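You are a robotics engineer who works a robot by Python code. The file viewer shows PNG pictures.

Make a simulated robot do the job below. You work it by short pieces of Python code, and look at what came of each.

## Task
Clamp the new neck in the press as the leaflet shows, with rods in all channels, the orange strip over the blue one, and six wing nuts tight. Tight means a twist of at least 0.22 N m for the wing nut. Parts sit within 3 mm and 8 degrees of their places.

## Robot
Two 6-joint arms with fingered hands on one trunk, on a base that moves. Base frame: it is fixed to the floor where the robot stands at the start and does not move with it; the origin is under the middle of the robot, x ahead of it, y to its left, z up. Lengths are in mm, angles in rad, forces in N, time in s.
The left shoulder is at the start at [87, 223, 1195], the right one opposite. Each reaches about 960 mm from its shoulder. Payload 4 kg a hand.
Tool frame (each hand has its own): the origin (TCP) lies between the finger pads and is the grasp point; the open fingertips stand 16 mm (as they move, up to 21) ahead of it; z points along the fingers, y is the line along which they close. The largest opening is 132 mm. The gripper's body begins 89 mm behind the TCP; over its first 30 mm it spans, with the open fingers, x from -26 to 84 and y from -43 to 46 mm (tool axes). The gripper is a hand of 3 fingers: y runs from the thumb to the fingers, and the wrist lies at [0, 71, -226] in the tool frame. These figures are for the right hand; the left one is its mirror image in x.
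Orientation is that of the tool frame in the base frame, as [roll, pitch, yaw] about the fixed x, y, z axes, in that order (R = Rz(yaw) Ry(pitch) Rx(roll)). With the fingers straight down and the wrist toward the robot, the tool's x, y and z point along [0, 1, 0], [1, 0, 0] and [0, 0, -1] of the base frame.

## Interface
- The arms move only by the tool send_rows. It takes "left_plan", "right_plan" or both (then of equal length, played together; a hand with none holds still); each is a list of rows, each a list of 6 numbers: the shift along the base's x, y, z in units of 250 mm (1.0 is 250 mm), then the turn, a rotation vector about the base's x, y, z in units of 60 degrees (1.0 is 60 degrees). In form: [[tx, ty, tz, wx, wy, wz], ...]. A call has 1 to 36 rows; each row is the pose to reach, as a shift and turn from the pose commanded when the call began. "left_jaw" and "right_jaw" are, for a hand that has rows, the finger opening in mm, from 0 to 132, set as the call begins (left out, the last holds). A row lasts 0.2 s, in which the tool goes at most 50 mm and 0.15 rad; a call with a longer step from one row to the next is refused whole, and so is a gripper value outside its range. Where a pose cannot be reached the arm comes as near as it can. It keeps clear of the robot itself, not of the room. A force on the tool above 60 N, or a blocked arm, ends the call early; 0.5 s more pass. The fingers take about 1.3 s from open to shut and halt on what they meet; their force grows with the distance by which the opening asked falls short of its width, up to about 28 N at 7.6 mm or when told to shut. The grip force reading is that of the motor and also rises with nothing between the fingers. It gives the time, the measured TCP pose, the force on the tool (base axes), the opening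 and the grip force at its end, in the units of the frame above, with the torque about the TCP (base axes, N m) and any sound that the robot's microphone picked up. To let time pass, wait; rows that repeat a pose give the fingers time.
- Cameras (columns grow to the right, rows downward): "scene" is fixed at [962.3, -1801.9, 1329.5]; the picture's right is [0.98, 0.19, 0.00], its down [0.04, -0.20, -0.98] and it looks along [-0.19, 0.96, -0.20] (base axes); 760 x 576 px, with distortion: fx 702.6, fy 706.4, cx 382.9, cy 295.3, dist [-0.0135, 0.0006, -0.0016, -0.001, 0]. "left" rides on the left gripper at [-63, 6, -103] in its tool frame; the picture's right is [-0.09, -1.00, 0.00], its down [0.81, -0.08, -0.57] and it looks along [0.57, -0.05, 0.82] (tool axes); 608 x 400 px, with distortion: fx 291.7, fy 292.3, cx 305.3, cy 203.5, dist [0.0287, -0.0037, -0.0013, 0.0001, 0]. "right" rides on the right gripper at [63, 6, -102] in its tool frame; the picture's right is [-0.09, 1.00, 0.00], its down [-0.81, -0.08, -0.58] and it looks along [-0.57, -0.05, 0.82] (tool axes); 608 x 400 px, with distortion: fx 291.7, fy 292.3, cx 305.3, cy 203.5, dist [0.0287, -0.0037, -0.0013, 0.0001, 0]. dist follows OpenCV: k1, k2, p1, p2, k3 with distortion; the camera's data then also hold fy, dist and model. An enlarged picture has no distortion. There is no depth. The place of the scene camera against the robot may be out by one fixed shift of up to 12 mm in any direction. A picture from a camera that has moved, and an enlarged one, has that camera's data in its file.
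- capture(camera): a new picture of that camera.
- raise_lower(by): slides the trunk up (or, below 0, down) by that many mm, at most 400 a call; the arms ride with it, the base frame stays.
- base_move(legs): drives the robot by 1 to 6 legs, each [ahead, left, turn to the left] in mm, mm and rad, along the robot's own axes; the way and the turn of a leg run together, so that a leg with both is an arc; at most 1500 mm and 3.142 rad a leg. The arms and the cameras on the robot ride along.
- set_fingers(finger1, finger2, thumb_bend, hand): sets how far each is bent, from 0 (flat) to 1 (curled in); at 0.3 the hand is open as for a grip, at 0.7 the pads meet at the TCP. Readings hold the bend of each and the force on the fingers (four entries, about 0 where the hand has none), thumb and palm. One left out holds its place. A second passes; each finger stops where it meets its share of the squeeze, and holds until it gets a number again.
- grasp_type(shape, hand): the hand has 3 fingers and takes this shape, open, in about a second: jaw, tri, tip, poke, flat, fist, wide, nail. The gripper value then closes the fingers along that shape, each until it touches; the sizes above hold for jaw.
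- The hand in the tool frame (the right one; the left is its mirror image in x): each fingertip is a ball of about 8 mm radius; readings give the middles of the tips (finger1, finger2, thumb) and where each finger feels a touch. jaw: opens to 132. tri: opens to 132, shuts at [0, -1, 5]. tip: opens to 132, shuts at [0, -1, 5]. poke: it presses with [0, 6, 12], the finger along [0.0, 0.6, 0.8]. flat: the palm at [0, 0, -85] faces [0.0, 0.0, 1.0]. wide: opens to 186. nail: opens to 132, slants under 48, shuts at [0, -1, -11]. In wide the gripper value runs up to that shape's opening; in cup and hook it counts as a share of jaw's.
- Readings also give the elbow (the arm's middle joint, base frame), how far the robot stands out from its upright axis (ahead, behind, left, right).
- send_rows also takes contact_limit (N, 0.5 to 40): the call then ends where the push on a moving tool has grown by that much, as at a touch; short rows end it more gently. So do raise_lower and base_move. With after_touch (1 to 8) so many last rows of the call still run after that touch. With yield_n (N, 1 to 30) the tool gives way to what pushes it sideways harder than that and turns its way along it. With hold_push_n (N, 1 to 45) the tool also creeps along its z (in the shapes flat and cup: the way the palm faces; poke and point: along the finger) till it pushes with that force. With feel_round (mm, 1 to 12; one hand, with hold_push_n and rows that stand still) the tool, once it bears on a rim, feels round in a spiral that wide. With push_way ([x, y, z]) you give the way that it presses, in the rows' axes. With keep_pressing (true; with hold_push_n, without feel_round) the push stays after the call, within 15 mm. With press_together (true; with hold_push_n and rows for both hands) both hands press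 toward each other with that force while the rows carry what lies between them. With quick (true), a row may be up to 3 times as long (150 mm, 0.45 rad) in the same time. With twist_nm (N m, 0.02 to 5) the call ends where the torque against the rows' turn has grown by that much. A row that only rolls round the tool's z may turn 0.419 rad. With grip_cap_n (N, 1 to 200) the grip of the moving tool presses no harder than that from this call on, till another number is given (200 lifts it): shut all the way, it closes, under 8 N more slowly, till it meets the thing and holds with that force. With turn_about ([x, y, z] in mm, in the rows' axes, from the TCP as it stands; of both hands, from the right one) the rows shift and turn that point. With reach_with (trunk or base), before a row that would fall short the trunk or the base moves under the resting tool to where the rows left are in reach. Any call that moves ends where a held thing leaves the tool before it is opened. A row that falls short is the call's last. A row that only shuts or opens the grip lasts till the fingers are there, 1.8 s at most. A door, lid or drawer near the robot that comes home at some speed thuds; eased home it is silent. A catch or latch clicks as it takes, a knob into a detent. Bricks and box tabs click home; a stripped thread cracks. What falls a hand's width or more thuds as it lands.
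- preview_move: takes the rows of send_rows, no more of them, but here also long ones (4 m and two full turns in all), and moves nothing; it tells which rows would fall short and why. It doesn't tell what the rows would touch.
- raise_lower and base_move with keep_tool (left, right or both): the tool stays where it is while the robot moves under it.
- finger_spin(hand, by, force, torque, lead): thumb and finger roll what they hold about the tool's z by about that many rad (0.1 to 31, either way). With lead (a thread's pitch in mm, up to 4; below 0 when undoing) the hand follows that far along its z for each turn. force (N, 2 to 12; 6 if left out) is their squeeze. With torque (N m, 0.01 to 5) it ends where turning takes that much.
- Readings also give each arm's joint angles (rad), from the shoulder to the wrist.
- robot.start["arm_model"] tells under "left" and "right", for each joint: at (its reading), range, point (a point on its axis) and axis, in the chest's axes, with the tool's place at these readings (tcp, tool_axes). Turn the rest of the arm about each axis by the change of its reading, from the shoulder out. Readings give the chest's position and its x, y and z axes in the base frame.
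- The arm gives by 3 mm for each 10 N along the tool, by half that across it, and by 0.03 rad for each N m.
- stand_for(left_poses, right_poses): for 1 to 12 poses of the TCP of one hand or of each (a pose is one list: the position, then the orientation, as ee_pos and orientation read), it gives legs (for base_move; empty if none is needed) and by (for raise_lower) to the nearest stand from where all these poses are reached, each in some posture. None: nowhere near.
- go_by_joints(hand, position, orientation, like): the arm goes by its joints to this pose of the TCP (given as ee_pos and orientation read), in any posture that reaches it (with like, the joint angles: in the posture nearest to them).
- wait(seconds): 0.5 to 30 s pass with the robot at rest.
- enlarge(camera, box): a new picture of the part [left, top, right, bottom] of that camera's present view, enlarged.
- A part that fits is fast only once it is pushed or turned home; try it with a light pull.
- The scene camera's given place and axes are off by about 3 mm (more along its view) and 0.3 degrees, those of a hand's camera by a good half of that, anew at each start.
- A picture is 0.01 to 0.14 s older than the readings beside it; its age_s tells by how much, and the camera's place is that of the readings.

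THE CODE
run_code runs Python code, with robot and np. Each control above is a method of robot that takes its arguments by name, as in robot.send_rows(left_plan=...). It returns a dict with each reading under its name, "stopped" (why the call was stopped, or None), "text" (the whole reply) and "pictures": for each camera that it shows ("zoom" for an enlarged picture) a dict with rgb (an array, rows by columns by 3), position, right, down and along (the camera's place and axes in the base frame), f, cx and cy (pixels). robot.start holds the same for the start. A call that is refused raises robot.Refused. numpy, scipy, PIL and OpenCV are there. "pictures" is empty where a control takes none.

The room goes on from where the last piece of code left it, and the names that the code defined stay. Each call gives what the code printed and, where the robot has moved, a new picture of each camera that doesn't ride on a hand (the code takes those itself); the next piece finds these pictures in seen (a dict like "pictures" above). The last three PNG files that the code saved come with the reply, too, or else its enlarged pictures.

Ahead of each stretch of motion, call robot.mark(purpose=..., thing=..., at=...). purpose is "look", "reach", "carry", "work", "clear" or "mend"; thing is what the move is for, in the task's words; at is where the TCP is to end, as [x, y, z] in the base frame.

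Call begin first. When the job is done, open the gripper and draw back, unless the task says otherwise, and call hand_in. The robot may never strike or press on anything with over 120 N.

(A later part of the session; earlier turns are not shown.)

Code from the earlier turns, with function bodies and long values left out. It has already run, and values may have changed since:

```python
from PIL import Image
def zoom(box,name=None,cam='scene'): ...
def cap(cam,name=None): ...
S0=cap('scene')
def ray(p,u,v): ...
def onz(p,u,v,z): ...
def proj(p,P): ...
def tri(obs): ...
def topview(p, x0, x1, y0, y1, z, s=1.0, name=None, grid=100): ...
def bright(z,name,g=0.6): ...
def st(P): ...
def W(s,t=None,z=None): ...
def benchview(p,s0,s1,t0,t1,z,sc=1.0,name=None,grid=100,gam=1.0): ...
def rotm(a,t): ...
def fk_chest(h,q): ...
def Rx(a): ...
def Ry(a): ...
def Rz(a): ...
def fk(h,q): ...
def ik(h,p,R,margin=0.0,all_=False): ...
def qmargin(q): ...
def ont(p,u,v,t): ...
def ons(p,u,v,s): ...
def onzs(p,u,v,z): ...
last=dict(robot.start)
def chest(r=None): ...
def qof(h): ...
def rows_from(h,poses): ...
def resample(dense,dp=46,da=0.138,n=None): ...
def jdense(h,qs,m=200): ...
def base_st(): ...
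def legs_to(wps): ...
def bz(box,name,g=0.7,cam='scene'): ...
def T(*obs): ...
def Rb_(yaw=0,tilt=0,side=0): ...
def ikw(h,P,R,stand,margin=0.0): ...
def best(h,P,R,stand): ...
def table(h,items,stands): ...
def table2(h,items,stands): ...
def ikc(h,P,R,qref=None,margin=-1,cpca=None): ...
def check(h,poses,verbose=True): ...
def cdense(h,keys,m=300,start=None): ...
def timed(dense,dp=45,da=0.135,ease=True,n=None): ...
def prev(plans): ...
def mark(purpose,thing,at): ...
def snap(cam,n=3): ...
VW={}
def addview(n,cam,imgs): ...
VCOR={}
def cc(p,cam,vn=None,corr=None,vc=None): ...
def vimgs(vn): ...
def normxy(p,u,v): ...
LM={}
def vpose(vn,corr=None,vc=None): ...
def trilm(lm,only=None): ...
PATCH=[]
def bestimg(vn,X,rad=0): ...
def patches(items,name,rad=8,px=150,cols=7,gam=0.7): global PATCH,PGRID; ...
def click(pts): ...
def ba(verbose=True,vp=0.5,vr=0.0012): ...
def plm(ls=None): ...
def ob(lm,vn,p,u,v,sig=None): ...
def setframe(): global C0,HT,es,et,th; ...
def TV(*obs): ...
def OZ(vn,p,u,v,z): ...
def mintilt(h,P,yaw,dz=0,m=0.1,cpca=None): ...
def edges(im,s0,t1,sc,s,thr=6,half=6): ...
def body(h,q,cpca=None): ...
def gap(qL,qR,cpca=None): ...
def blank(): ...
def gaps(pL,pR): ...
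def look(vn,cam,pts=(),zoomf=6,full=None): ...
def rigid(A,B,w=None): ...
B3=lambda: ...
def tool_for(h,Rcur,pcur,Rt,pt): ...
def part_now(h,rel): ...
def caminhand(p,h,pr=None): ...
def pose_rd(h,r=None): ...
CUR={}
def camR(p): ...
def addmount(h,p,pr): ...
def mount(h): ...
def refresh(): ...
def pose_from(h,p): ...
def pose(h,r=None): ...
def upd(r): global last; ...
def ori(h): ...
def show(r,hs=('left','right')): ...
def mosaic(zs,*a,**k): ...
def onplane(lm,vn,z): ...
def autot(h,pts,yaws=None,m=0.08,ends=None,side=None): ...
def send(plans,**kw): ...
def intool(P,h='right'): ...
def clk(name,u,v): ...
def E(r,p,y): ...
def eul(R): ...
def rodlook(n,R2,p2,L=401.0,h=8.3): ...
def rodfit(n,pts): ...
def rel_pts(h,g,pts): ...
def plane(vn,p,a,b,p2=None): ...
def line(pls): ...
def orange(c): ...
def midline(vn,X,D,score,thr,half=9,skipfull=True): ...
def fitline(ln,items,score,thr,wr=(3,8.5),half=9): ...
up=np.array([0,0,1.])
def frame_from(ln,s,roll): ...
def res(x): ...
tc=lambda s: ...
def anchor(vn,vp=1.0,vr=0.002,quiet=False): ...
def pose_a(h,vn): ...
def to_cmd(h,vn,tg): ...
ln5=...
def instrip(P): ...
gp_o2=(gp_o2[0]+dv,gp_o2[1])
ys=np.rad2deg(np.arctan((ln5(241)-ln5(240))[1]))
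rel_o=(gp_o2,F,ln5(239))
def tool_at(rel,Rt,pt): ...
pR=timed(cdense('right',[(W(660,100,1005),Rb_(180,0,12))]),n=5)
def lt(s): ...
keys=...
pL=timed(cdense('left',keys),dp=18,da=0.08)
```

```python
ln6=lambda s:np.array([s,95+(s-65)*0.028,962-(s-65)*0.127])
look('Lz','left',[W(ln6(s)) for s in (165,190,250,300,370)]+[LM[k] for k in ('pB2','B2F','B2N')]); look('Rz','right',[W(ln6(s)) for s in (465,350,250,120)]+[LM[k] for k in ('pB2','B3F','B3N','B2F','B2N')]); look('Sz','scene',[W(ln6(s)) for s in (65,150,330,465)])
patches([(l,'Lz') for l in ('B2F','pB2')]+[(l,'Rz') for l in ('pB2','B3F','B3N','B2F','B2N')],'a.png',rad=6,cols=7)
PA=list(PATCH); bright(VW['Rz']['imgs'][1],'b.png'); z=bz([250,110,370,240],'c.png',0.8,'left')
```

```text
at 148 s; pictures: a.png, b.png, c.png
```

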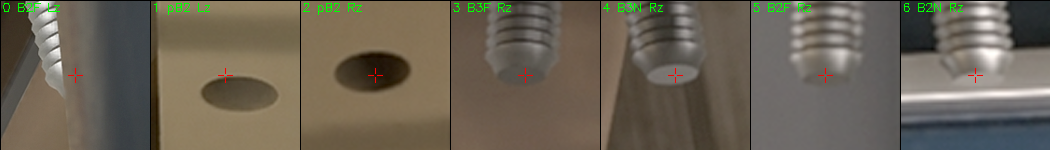

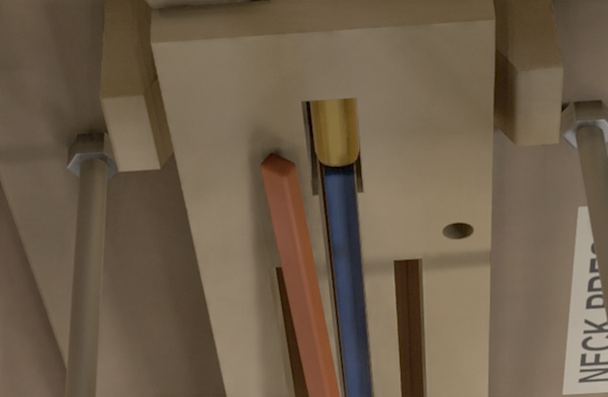

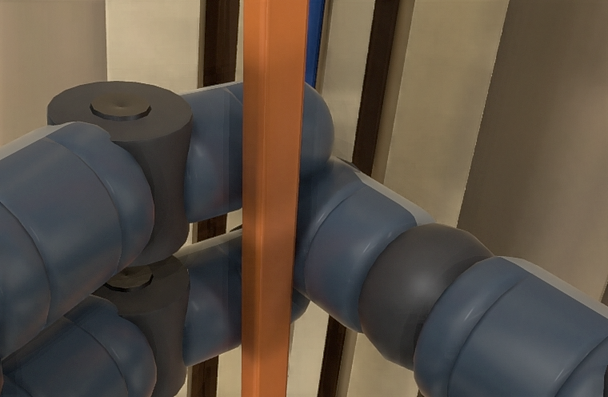

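```python
click([(239,94),(372,72),(523,74),(672,74),(826,73),(975,72)]); anchor('Lz'); anchor('Rz')
ln6=fitline(ln6,[('Lz',(160,175,250,300,370,440)),('Sz',(80,100,150,260,330,400,440)),('Rz',(460,420,350,300,250,120))],orange,0.42,wr=(4,8),half=12)
print([ln6(s).round(1).tolist() for s in (65,213,300,470)])
zb1=VW['Rz']['imgs'][1]
def ends(vn,p,uv,ln):
    o,d=ray(cc(p,VW[vn]['cam'],vn),*uv); k=min((np.linalg.norm(np.cross(W(ln(s))-o,d)),s) for s in np.arange(40,520,0.1)); return round(k[1],1),round(k[0],2)
print(ends('Rz',zb1,(278,165),ln6))
pp=vimgs('Sz')[0]; u,v=proj(pp,W(ln6(72))); zhs=bz([int(u-16),int(v-12),int(u+16),int(v+12)],'b.png',0.6)
```

```text
Lz 1 pts [-0.83, -0.84, 0.36] [1.1, -0.8, 0.7] res [-0.1, -0.1]
Rz 5 pts [0.43, -0.01, -0.01] [-0.3, -0.5, 0.9] res [0.2, 0.5, -0.0, -0.1, 0.3, -0.4, -0.4, -0.0, -0.1, 0.1]
Lz [(160.0, 6.7, 3.8), (250.0, 6.5, 1.6), (300.0, 6.5, 0.5), (370.0, 6.7, -1.2), (440.0, 6.5, -2.6)]
Sz [(100.0, 4.8, 1.2), (150.0, 4.6, 0.3), (260.0, 3.8, -1.5), (330.0, 4.7, -2.2), (400.0, 4.5, -3.1), (440.0, 5.1, -4.0)]
Rz [(460.0, 6.1, -3.5), (420.0, 6.6, -2.8), (350.0, 6.0, -0.9), (300.0, 6.1, 0.3), (250.0, 6.2, 1.4), (120.0, 5.7, 4.2)]
res [0.1, 0.01, 0.05, -0.08, 0.03, 0.03, -0.06, 0.06, 0.13, -0.15, 0.07, -0.23, 0.03, 0.1, 0.03, -0.18] yaw 2.9 pitch up -6.84
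[[65.0, 89.2, 962.5], [213.0, 96.7, 944.7], [300.0, 101.1, 934.3], [470.0, 109.7, 913.9]]
(np.float64(480.0), np.float64(0.12))
at 148 s; pictures: b.png
```

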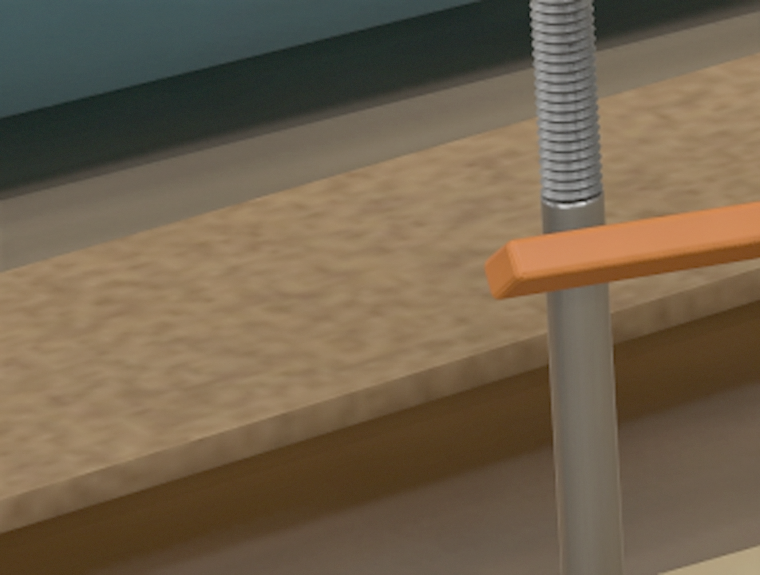

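```python
p,R=pose('left'); pa=st(pose_a('left','Lz')[0]); print(pa)
tg=(p+B3()@np.array([-18.5,103-pa[1],925.5-pa[2]]),R)
pL=timed(cdense('left',[tg]),dp=5); check('left',pL)
if prev({'left':pL}):
    send({'left':pL},contact_limit=3)
    z=bz([250,110,370,240],'a.png',0.8,'left'); zra=bz([270,220,380,400],'b.png',0.8,'right'); zsa=bz([160,370,420,480],'c.png',0.6)
```

```text
[212.9  99.3 935.5]
  left: 6 rows, min margin 0.48 at 0, max dq 0.01, elbow z>= 1213, end q [1.22, -0.53, 0.0, 2.03, 0.68, -1.29, 1.8]
every row is in reach
t 149.4 stopped: None base [ 581.7 -113.6] 0.1 chest z 1554.3
  left [193.42, 104.75, 926.79] yaw/tilt/side [179.99, -0.19, -0.09] F [-0.0, 0.2, -0.7] T [0.02, -0.02, 0.03] w 0.0 gf 11.1 q [1.21, -0.53, 0.0, 2.04, 0.68, -1.29, 1.81]
  >> ["left joints allow a turn about the tool's z of: [1.047, -0.349]"]
   miss left [-1.45, 0.77, 0.43] mrad [-2.3, 0.1, -0.5]
at 149 s; pictures: scene, a.png, b.png, c.png
```

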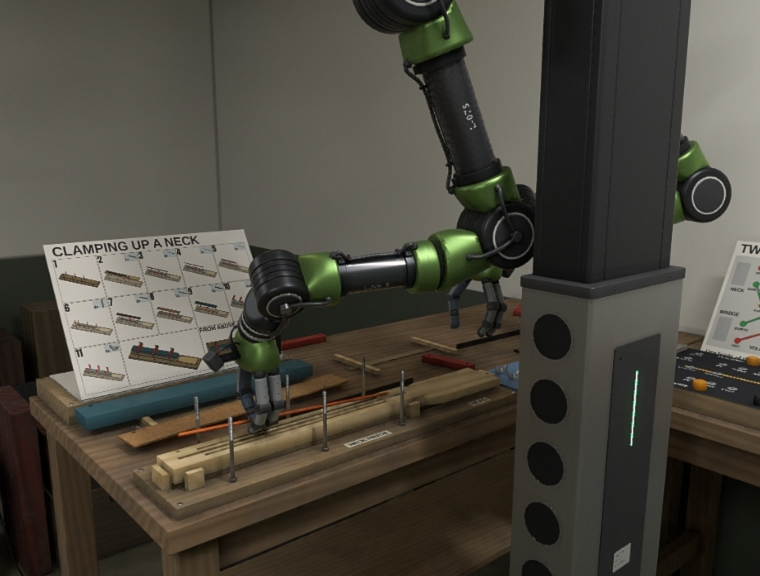

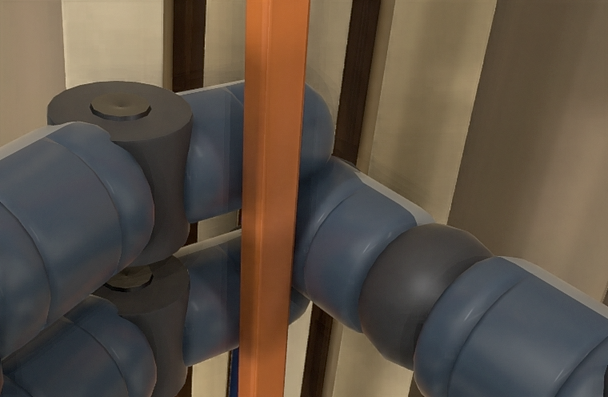

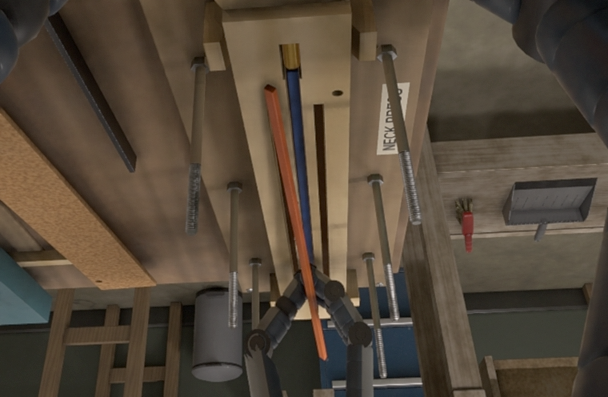

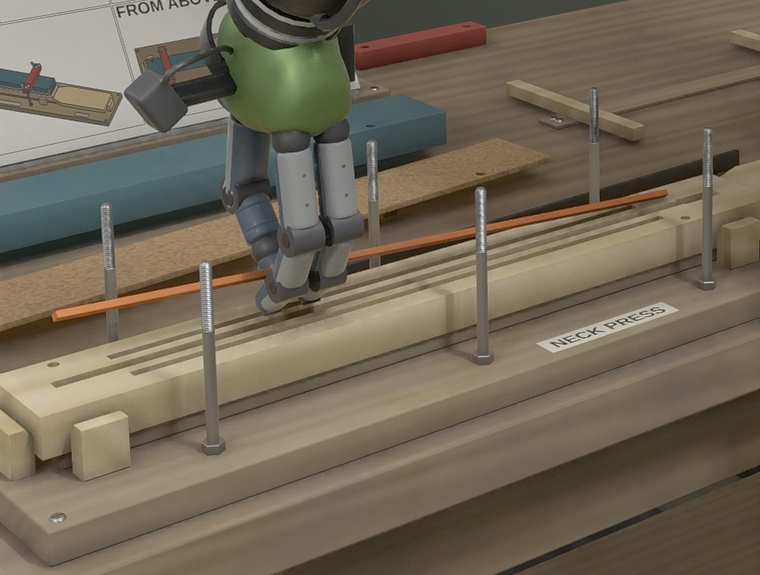

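```python
look('Sa','scene',[W(64,95,946),W(460,109,913),W(300,104,926)]); addview('Ra2','right',[CUR['right'][0],zra]); VCOR['Ra2']=VCOR['Rz'].copy(); look('Ra2','right',[W(460,109,913),W(300,104,926),W(100,96,944)])
ln7=lambda s:np.array([s,96+(s-64)*0.034,946-(s-64)*0.084])
ln7=fitline(ln7,[('Sa',(75,100,260,330,400,440)),('Ra2',(450,420,350,300,250,120))],orange,0.42,wr=(4,8),half=12)
print([ln7(s).round(1).tolist() for s in (65,194,460)], ends('Sa',zsa,(54,317),ln7), ends('Ra2',zra,(270,89),ln7))
```

```text
Sa [(75.0, 5.4, 0.2), (100.0, 5.4, -0.1), (260.0, 3.9, -0.4), (330.0, 4.6, -0.9), (400.0, 4.8, -0.7), (440.0, 3.8, -0.9)]
Ra2 [(450.0, 5.9, -1.8), (420.0, 6.1, -1.8), (350.0, 6.5, -1.5), (300.0, 5.9, -0.9), (250.0, 6.3, -0.5), (120.0, 5.4, -0.0)]
res [0.13, -0.09, -0.19, 0.15, 0.07, -0.06, -0.25, 0.14, 0.16, -0.08] yaw 2.28 pitch up -4.75
[[65.0, 95.6, 945.9], [194.0, 100.8, 935.2], [460.0, 111.4, 913.1]] (np.float64(63.5), np.float64(0.52)) (np.float64(462.1), np.float64(0.09))
at 149 s; pictures: 650_zoom.png, 651_zoom.png, 652_zoom.png
```

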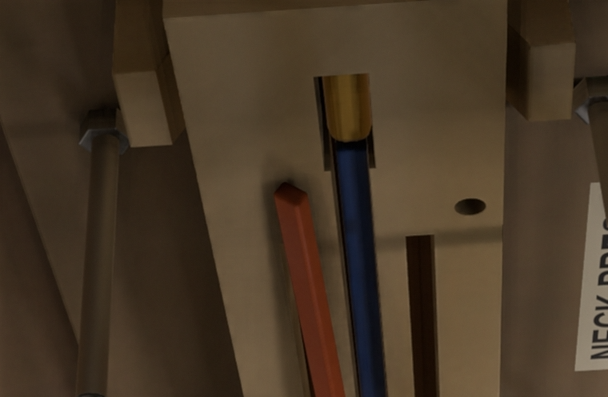

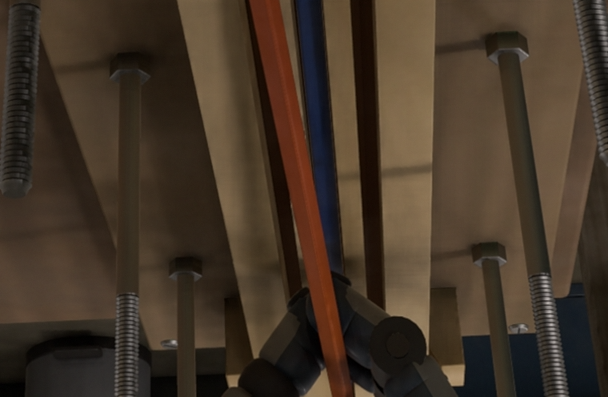

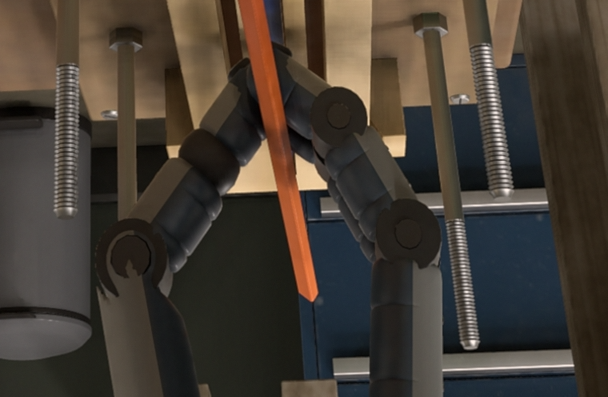

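```python
p,R=pose('left')
send({'left':[(p+B3()@np.array([1.8,0,0]),R),(p+B3()@np.array([3.6,0,0]),R)]})
send({'left':[pose('left')]},left_jaw=18)
z=bz([250,60,370,400],'a.png',0.8,'left'); zra=bz([270,220,380,400],'b.png',0.8,'right'); zsa=bz([160,370,420,480],'c.png',0.6)
```

```text
t 150.2 stopped: None base [ 581.7 -113.6] 0.1 chest z 1554.3
  left [198.38, 105.13, 925.71] yaw/tilt/side [179.96, -0.23, -0.03] F [0.2, -0.9, 0.5] T [-0.02, -0.02, 0.02] w 0.0 gf 11.3 q [1.2, -0.54, 0.0, 2.04, 0.68, -1.28, 1.82]
  >> ["left joints allow a turn about the tool's z of: [1.047, -0.175]"]
   miss left [1.36, 0.38, -1.08] mrad [0.8, 1.0, -0.5]
t 151.2 stopped: None base [ 581.7 -113.6] 0.1 chest z 1554.3
  left [198.39, 105.27, 925.81] yaw/tilt/side [179.96, -0.24, -0.04] F [0.5, -0.3, -0.4] T [-0.01, -0.03, -0.03] w 18.1 gf 0.1 q [1.2, -0.54, 0.0, 2.04, 0.68, -1.28, 1.82]
  >> ["left joints allow a turn about the tool's z of: [1.047, -0.175]"]
   miss left [0.01, 0.14, 0.1] mrad [0.2, -0.2, -0.1]
at 151 s; pictures: scene, a.png, b.png, c.png
```

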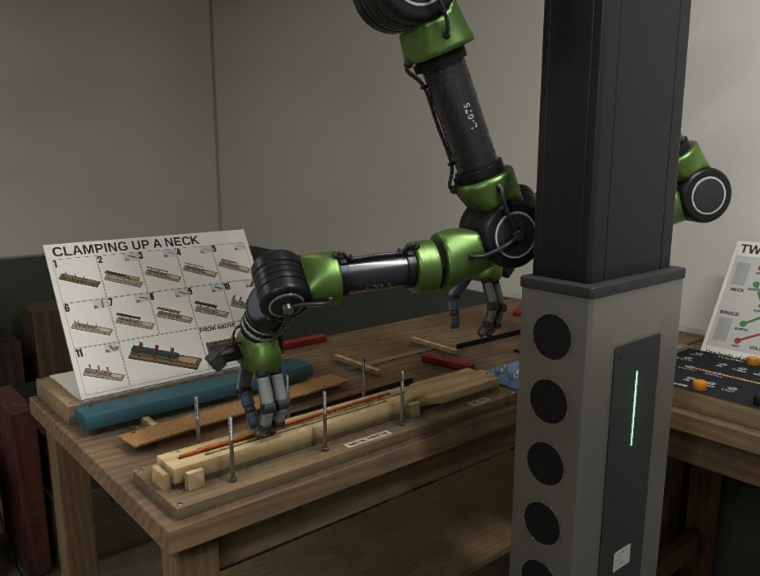

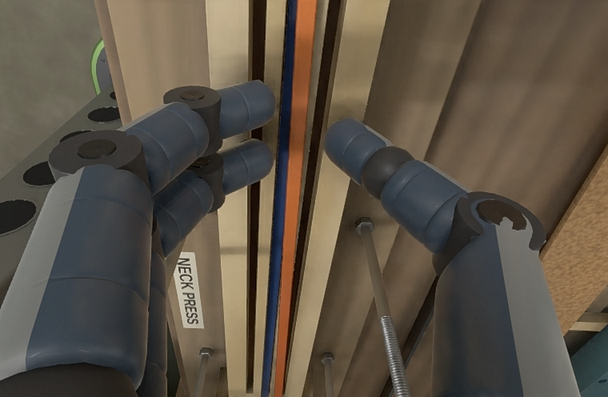

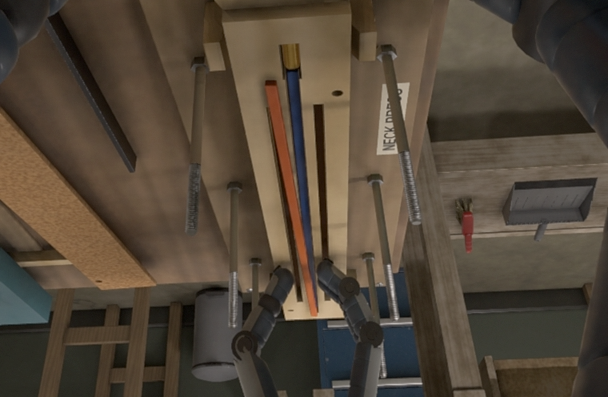

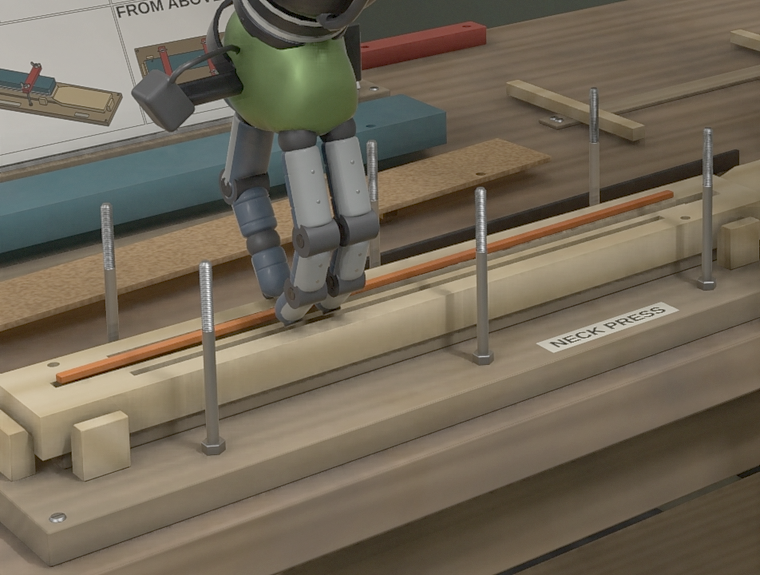

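```python
mark('mend','orange strip',W(340,100.2,908))
r=upd(robot.grasp_type(shape='nail',hand='right'))
WATCH=(W(-135,100,1000),Rb_(180,0,-12))
keysL=[(W(196,103,960),Rb_(180,-2,-2)),(W(185,102,1005),Rb_(180,-6,-8)),(W(90,101,1020),Rb_(180,-3,-12)),WATCH]
pL=timed(cdense('left',keysL),dp=38); check('left',pL)
keysR=[(W(520,100,1012),Rb_(180,0,6)),(W(400,100,1003),Rb_(180,0,0)),(W(345,100,970),Rb_(180,0,0)),(W(340,100.2,918),Rb_(180,0,0))]
pR=[pose('right')]*4+timed(cdense('right',keysR),dp=35); check('right',pR); g=gaps(pL,pR)
if g>15 and prev({'left':pL,'right':pR}):
    send({'left':pL,'right':pR},right_jaw=24,left_jaw=60)
    Image.fromarray(CUR['right'][0]['rgb']).save('a.png'); z=bz([255,200,345,400],'b.png',0.8,'left')
```

```text
left: 13 rows, min margin 0.17 at 6, max dq 0.17, elbow z>= 1178, end q [1.46, 0.48, 0.0, 1.15, 0.72, -1.7, 1.83]
  right: 17 rows, min margin 0.22 at 0, max dq 0.14, elbow z>= 1179, end q [-1.44, 0.25, 0.0, 1.26, -0.7, -1.44, -1.63]
  arm gap 62 at 14
every row is in reach
t 156.7 stopped: None base [ 581.7 -113.6] 0.1 chest z 1553.8
  left [-136.59, 97.66, 1000.2] yaw/tilt/side [-179.86, 0.22, -12.04] F [-0.1, -0.6, 0.7] T [0.0, 0.01, 0.02] w 59.8 gf 0.3 q [1.46, 0.47, 0.0, 1.18, 0.72, -1.71, 1.84]
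  right [339.28, 102.4, 917.07] yaw/tilt/side [179.92, -0.12, -0.03] F [-0.8, -0.3, 0.0] T [-0.0, -0.01, 0.01] w 23.7 gf 0.2 q [-1.44, 0.24, 0.0, 1.27, -0.7, -1.44, -1.64]
  >> ["left joints allow a turn about the tool's z of: [0.524, -1.047]", "right joints allow a turn about the tool's z of: [1.396, -1.047]"]
   miss left [-1.59, -2.34, 0.2] mrad [-3.8, -0.7, 2.5]
   miss right [-0.72, 2.2, -0.93] mrad [2.0, -0.6, -1.5]
at 157 s; pictures: scene, a.png, b.png
```

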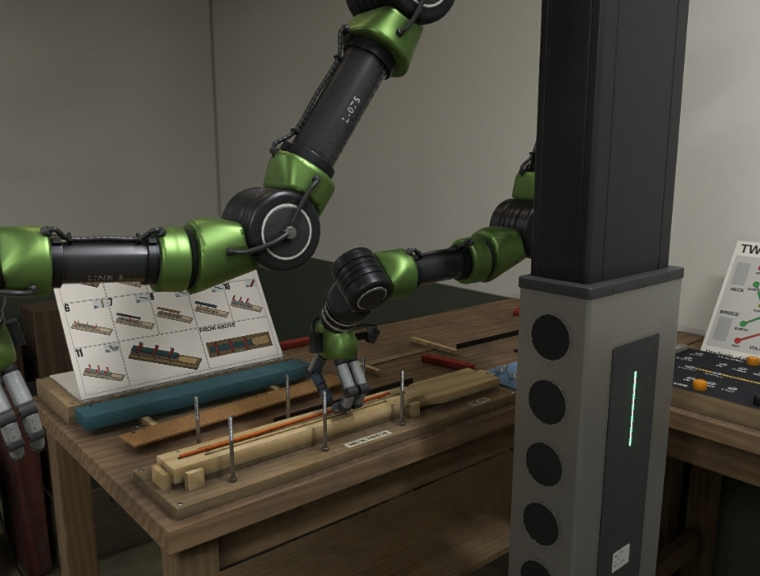

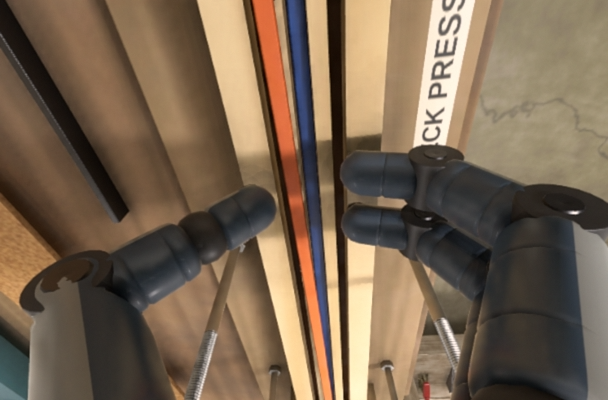

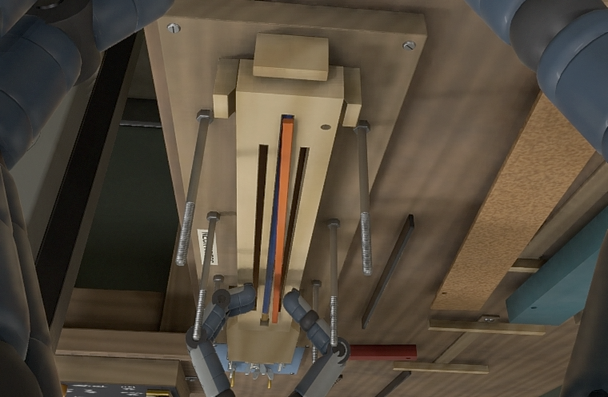

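```python
ZN=909.3
def neck_off(vn,cam,ss):
    look(vn,cam,[W(s,t,ZN) for s in ss for t in (75,125)],zoomf=4); out=[]
    for s in ss:
        im=mosaic(vimgs(vn),s-4,s+4,60,140,ZN,0.1,None,grid=0); e=edges(im,s-4,140,0.1,s,3,30)
        far=max([x for x in e if abs(x[0]-tc(s)-28.9)<4 and x[1]>0],key=lambda x:abs(x[1]),default=None); near=max([x for x in e if abs(x[0]-tc(s)+28.9)<4 and x[1]<0],key=lambda x:abs(x[1]),default=None)
        if far and near:
            w=far[0]-near[0]; cam_=st(vimgs(vn)[0]['position']); dz=(cam_[2]-ZN)*(57.8/w-1); c=(far[0]+near[0])/2; c=cam_[1]+(c-cam_[1])*57.8/w
            out.append((s,tc(s)-c,dz))
    print('true minus read (s,dt,dz):',np.round(out,2).tolist()); return np.array(out)
o=neck_off('Rb2','right',(385,370))
look('Lb2','left',[W(65,101,912),LM['pA2']]); bright(VW['Lb2']['imgs'][1],'a.png')
p,R=pose('right'); P=st(p); dt=o[:,1].mean(); dz=o[:,2].mean()
t0_=(W(340,tc(340)-dt-0.3,911-dz),Rb_(179.88))
send({'right':[t0_]+[(t0_[0]-up*d,t0_[1]) for d in (2,4,6)]},contact_limit=2)
print(last['right_finger forces'],last.get('right_touch'))
o=neck_off('Rb3','right',(385,370)); z=bz([240,120,400,260],'b.png',0.8,'right')
```

```text
true minus read (s,dt,dz): [[385.0, -1.78, -0.67], [370.0, -1.75, -0.69]]
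t 158.2 stopped: stopped in row 4 (right hand): the force on the tool changed by as much as was asked; the commanded pose now lies on the row's line, as far along as the tool got base [ 581.7 -113.6] 0.1 chest z 1553.7
  right [339.29, 100.96, 908.64] yaw/tilt/side [179.94, -0.14, -0.07] F [-1.0, 0.5, 1.3] T [-0.01, 0.0, -0.01] w 24.1 gf 0.1 q [-1.44, 0.25, 0.0, 1.24, -0.7, -1.43, -1.62]
  >> ["right joints allow a turn about the tool's z of: [1.745, -1.222]", "stopped in row 4 (right hand): the force on the tool changed by as much as was asked; the commanded pose now lies on the row's line, as far along as the tool got"]
   miss right [-0.71, -0.7, 2.96] mrad [2.4, -1.2, 1.0]
[0.0, 0.0, 0.0, 0.0, 0.2, 0.0] None
true minus read (s,dt,dz): [[385.0, -1.79, -0.17], [370.0, -1.76, -0.19]]
at 158 s; pictures: scene, a.png, b.png
```

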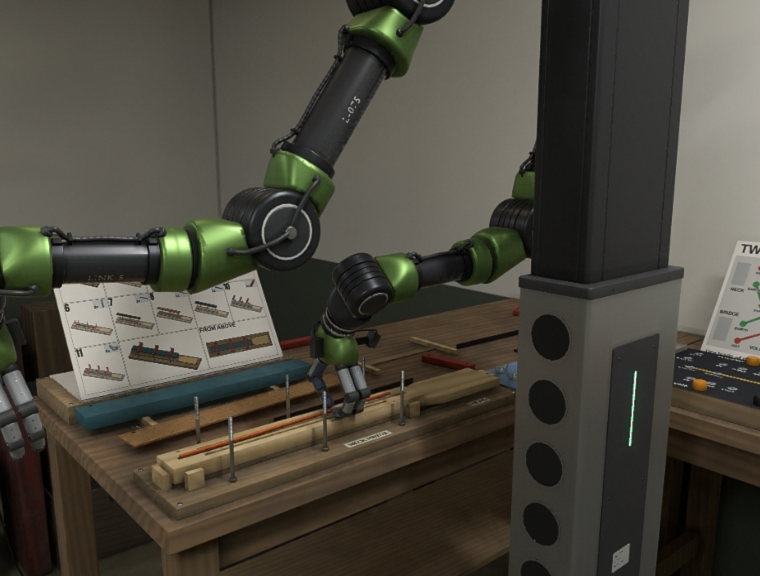

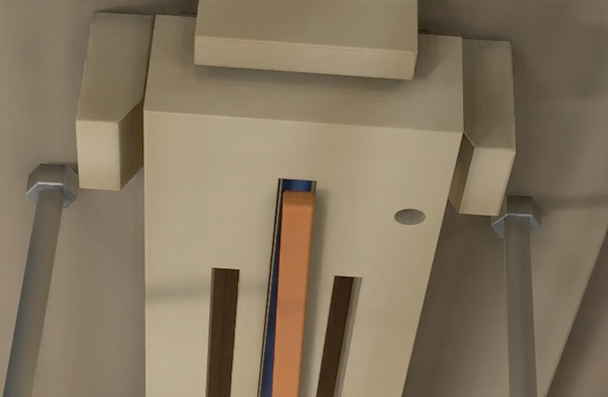

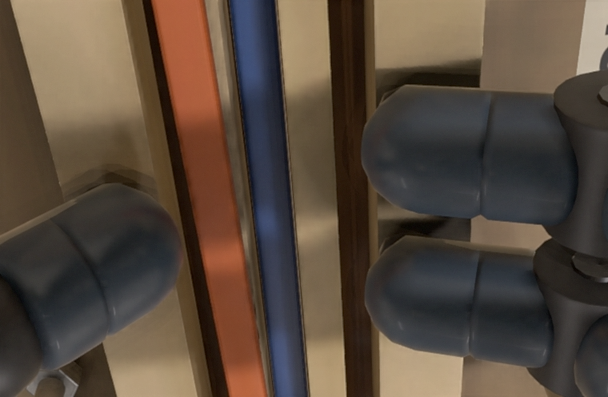

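```python
p,R=pose('right')
send({'right':[(p+up*0.4,R)]*5},right_jaw=0,grip_cap_n=2)
print(last['right_finger forces'],last.get('right_touch'),last['right_fingertips'])
z=bz([240,0,400,400],'a.png',0.8,'right'); z=bz([255,200,345,400],'b.png',0.8,'left'); zsa=bz([160,370,420,480],'c.png',0.6)
```

```text
t 160.2 stopped: None base [ 581.7 -113.6] 0.1 chest z 1553.8
  right [340.99, 101.4, 908.77] yaw/tilt/side [179.91, -0.03, -0.03] F [0.3, -0.5, 0.2] T [0.01, -0.0, 0.0] w 0.2 gf 2.0 q [-1.44, 0.24, 0.0, 1.25, -0.7, -1.43, -1.62]
  >> ["right joints allow a turn about the tool's z of: [1.571, -1.047]"]
   miss right [1.69, 0.44, -0.27] mrad [-1.9, 0.8, -0.4]
[0.1, 0.0, 0.0, 0.0, 0.1, 0.1] None [[12.2, 4.6, -11.1], [-11.8, 5.0, -10.4], [-0.4, -4.9, -11.8]]
at 160 s; pictures: scene, a.png, b.png, c.png
```

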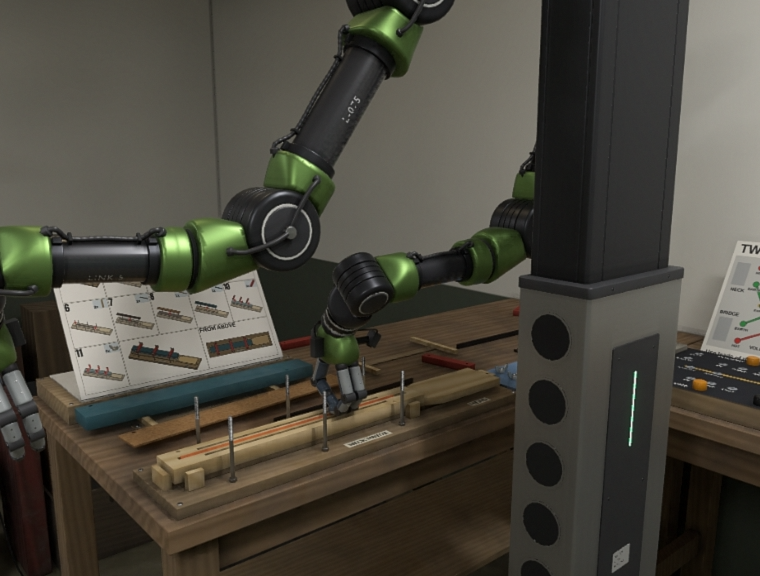

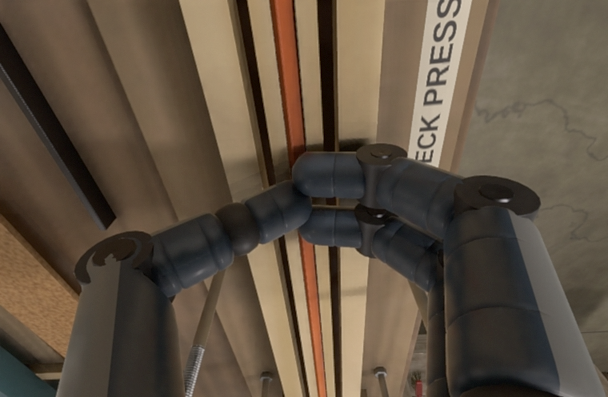

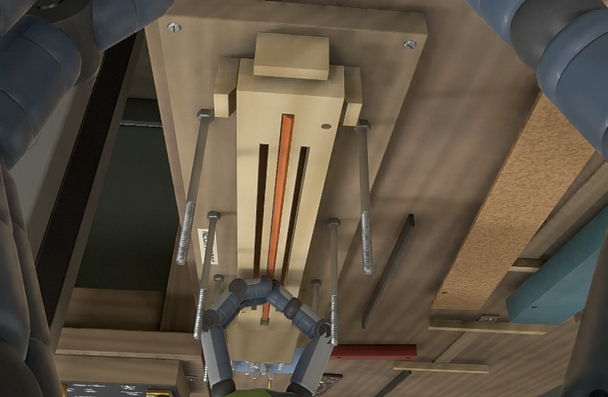

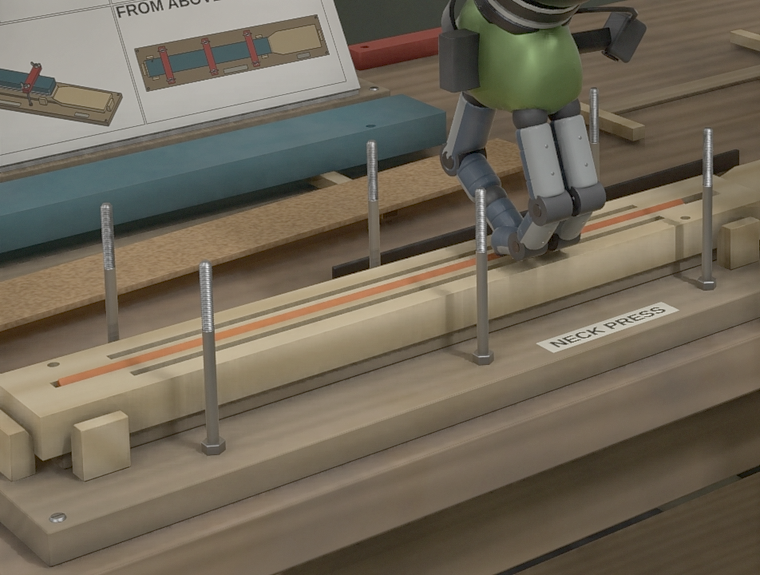

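```python
za=bz([293,228,321,246],'a.png',0.7,'left'); zb=bz([168,448,196,469],'b.png',0.6); zc=bz([382,388,410,409],'c.png',0.6)
addview('Lc2','left',[CUR['left'][0],za]); addview('Sc2','scene',[S0,zb,zc])
```

```text
at 160 s; pictures: a.png, b.png, c.png
```

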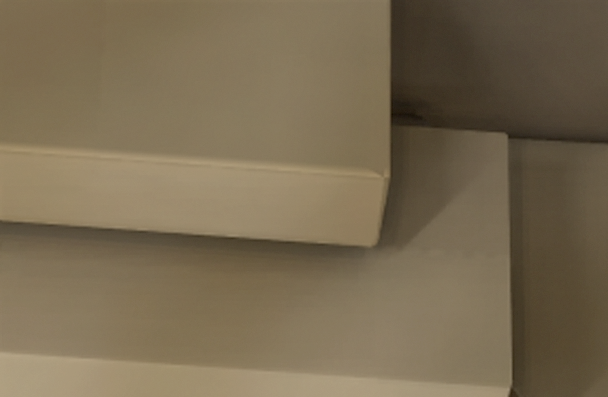

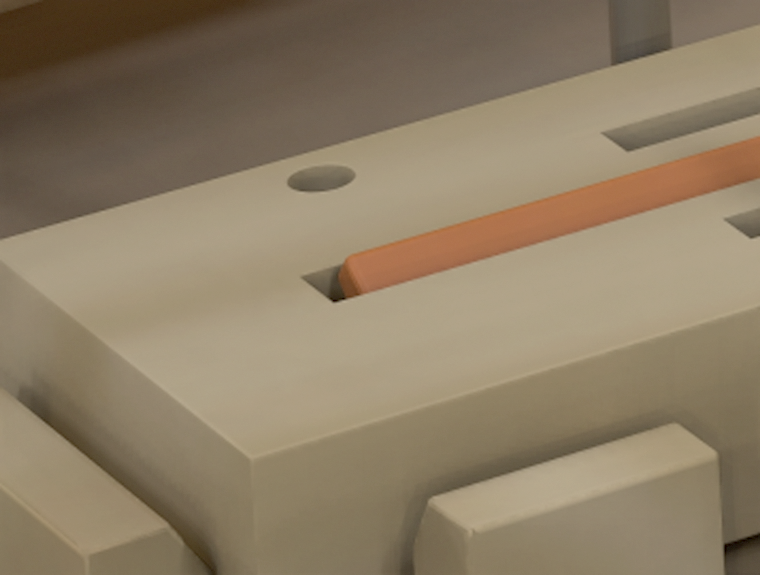

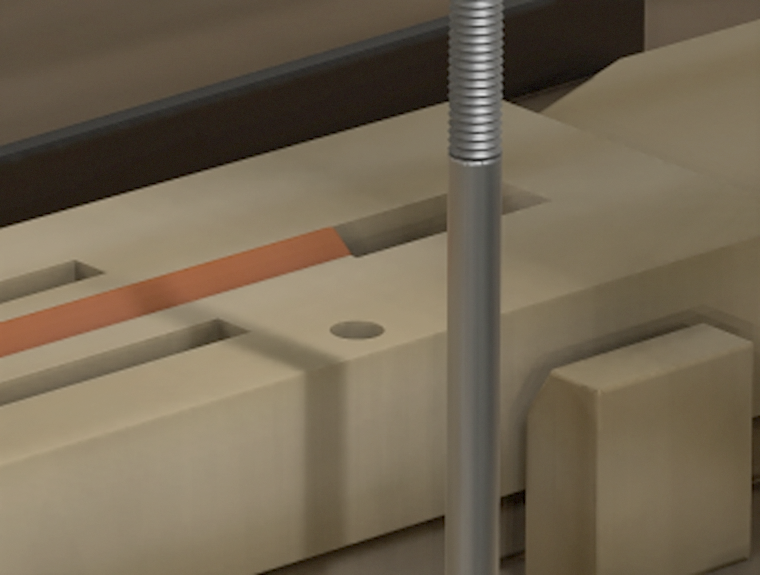

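```python
p,R=pose('right')
send({'right':[(p,R),(p+up*2,R),(p+up*10,R),(p+up*22,R)]},right_jaw=30,grip_cap_n=24)
za=bz([290,248,318,266],'a.png',0.7,'left'); zb=bz([168,448,196,469],'b.png',0.6); zc=bz([382,388,410,409],'c.png',0.6)
```

```text
t 162.2 stopped: None base [ 581.8 -113.7] 0.1 chest z 1553.7
  right [341.1, 99.32, 931.1] yaw/tilt/side [179.99, -0.12, -0.01] F [0.5, 0.5, -0.7] T [0.0, 0.04, 0.0] w 29.8 gf 0.0 q [-1.44, 0.23, 0.0, 1.33, -0.7, -1.48, -1.66]
  >> ["right joints allow a turn about the tool's z of: [1.047, -1.047]"]
   miss right [0.11, -2.08, 0.32] mrad [1.5, 0.3, 1.4]
at 162 s; pictures: scene, a.png, b.png, c.png
```

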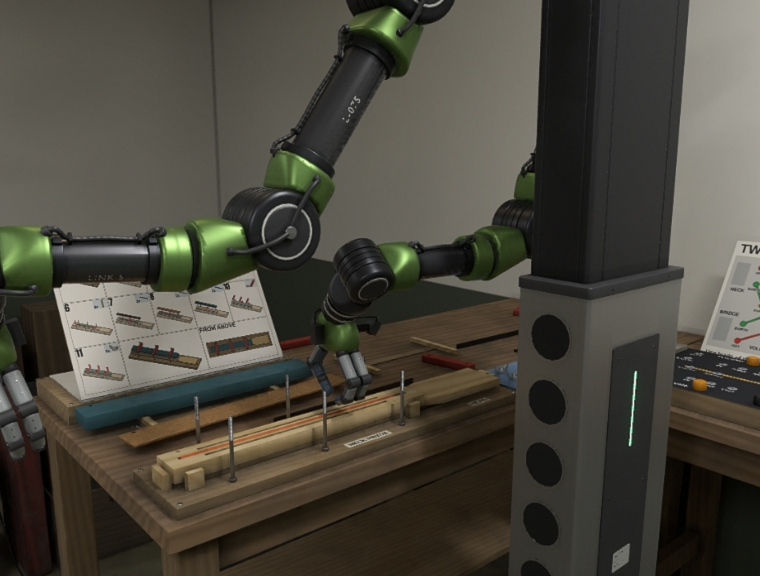

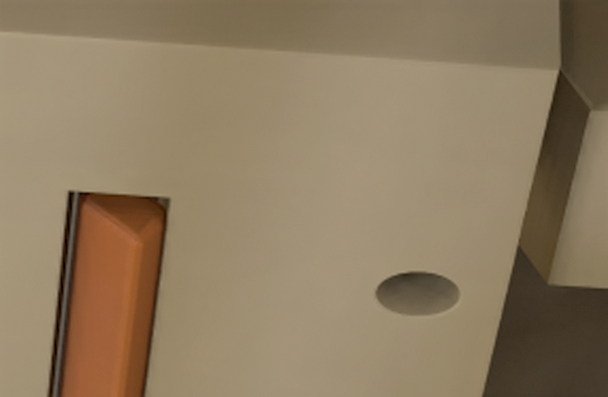

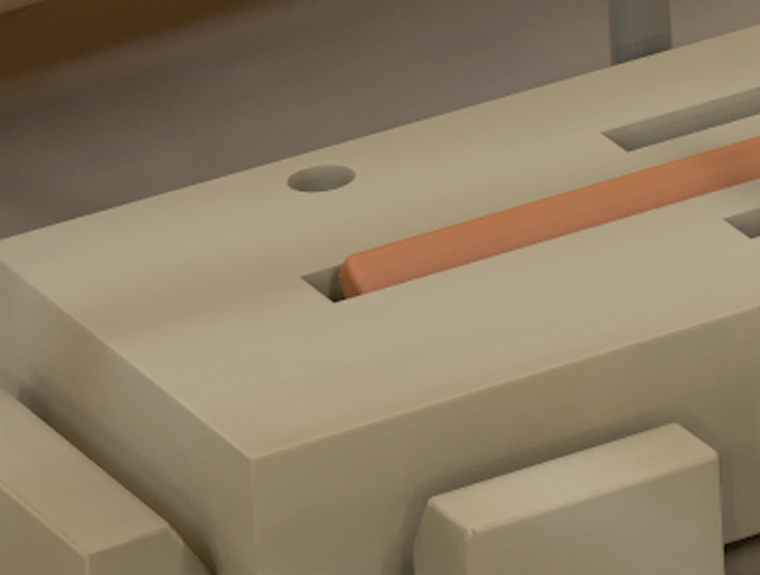

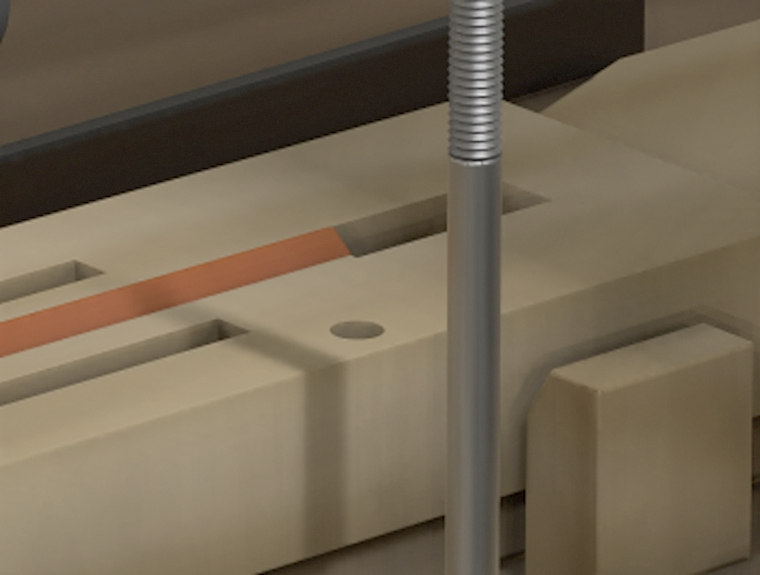

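```python
mark('work','orange strip',W(358,175,921.5))
keys=[(W(350,115,942),Rb_(180)),(W(366,160,942),Rb_(180)),(W(370,175,936),Rb_(180)),(W(370,175,929),Rb_(180))]
pR=timed(cdense('right',keys),dp=14); check('right',pR)
if prev({'right':pR}):
    send({'right':pR},right_jaw=132); print(last['right_fingertips'])
    za=bz([270,325,330,365],'a.png',0.7,'left'); zb=bz([325,390,375,428],'b.png',0.6); Image.fromarray(CUR['right'][0]['rgb']).save('c.png')
```

```text
right: 9 rows, min margin 0.44 at 0, max dq 0.03, elbow z>= 1194, end q [-1.27, 0.19, 0.0, 1.38, -0.68, -1.37, -1.8]
every row is in reach
t 164.5 stopped: None base [ 581.7 -113.6] 0.1 chest z 1553.8
  right [369.92, 176.61, 929.53] yaw/tilt/side [179.96, 0.09, -0.05] F [0.8, 0.3, 0.0] T [0.01, -0.04, -0.03] w 131.9 gf 0.1 q [-1.26, 0.2, 0.0, 1.37, -0.67, -1.38, -1.81]
  >> ["right joints allow a turn about the tool's z of: [1.222, -1.047]"]
   miss right [-0.08, 1.61, 0.53] mrad [-1.5, -0.8, -0.8]
[[12.1, 73.7, 4.5], [-11.4, 74.3, 4.8], [0.2, -76.2, 3.5]]
at 164 s; pictures: scene, a.png, b.png, c.png
```

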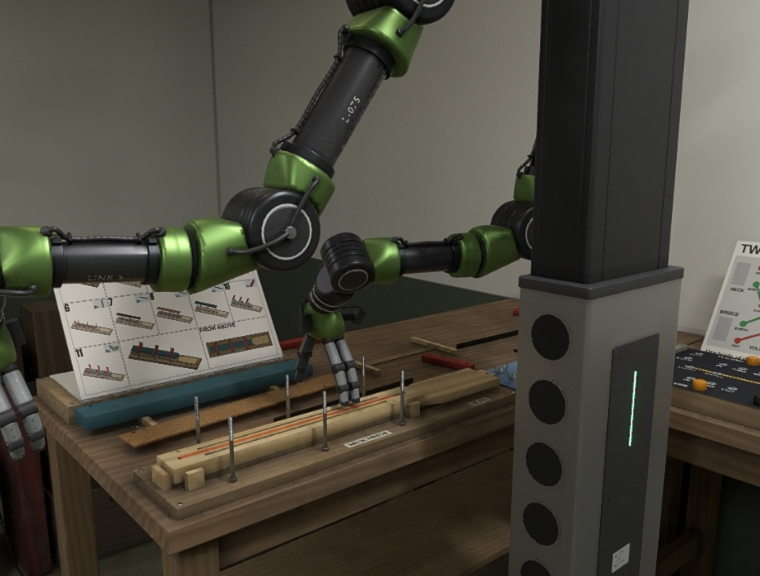

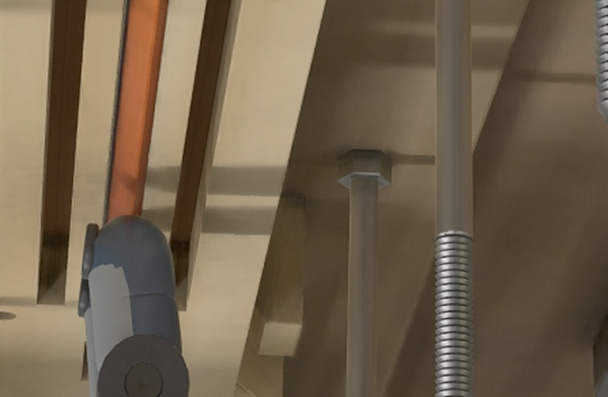

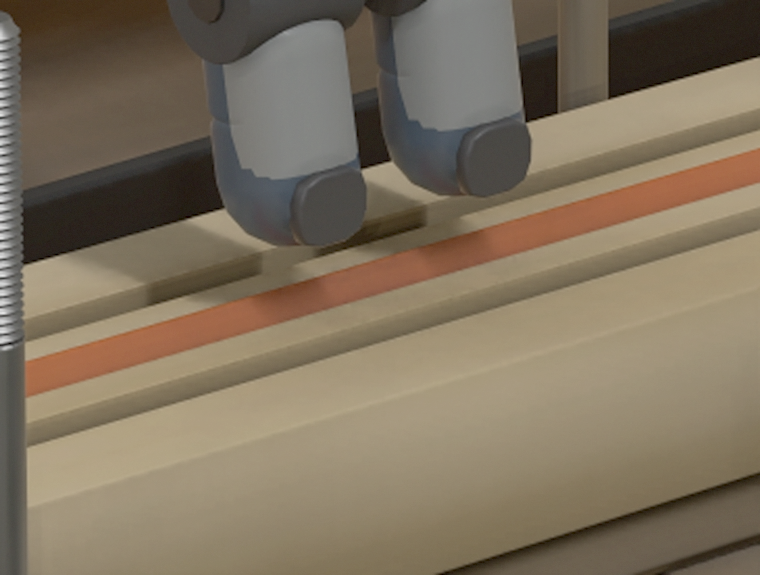

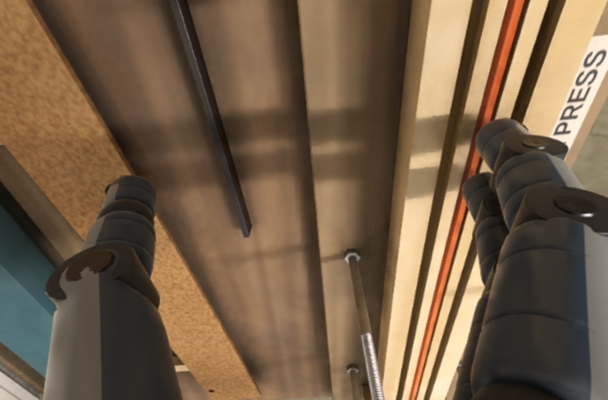

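```python
Rd2=CUR['right'][0]; addview('Rd2','right',[Rd2]+snap('right')); look('Rd2','right',[LM['B2F'],LM['B1F'],LM['corkA']])
p,R=pose('right'); B=B3()
pR=[(p+B@np.array(d),R) for d in [(0,-1.3,-2.5),(-1,-1.5,-4.2),(-3,-1.5,-4.9),(-5,-1.5,-5.5),(-7,-1.5,-6.1),(-9,-1.5,-6.7),(-11,-1.5,-7.3),(-12,-1.5,-8.0)]]
send({'right':pR},contact_limit=5); print(last['right_finger forces'],last.get('right_touch'))
za=bz([290,248,318,266],'a.png',0.7,'left'); zb=bz([168,448,196,469],'b.png',0.6); zc=bz([325,390,375,428],'c.png',0.6)
```

```text
snap 5.6 s
t 166.5 stopped: None base [ 581.7 -113.6] 0.1 chest z 1553.8
  right [357.75, 175.63, 921.16] yaw/tilt/side [-179.96, 0.26, -0.02] F [0.4, 0.2, 1.6] T [-0.06, 0.0, 0.01] w 131.9 gf 0.0 q [-1.28, 0.24, 0.0, 1.3, -0.68, -1.36, -1.78]
  >> ["right joints allow a turn about the tool's z of: [1.571, -1.047]"]
   miss right [-0.17, 0.52, -0.37] mrad [-3.0, 0.5, 1.5]
[0.3, 0.9, 0.1, 0.1, 0.0, 0.0] [[10.4, 75.3, 11.3], [-11.8, 74.8, 11.5], None]
at 167 s; pictures: scene, a.png, b.png, c.png
```

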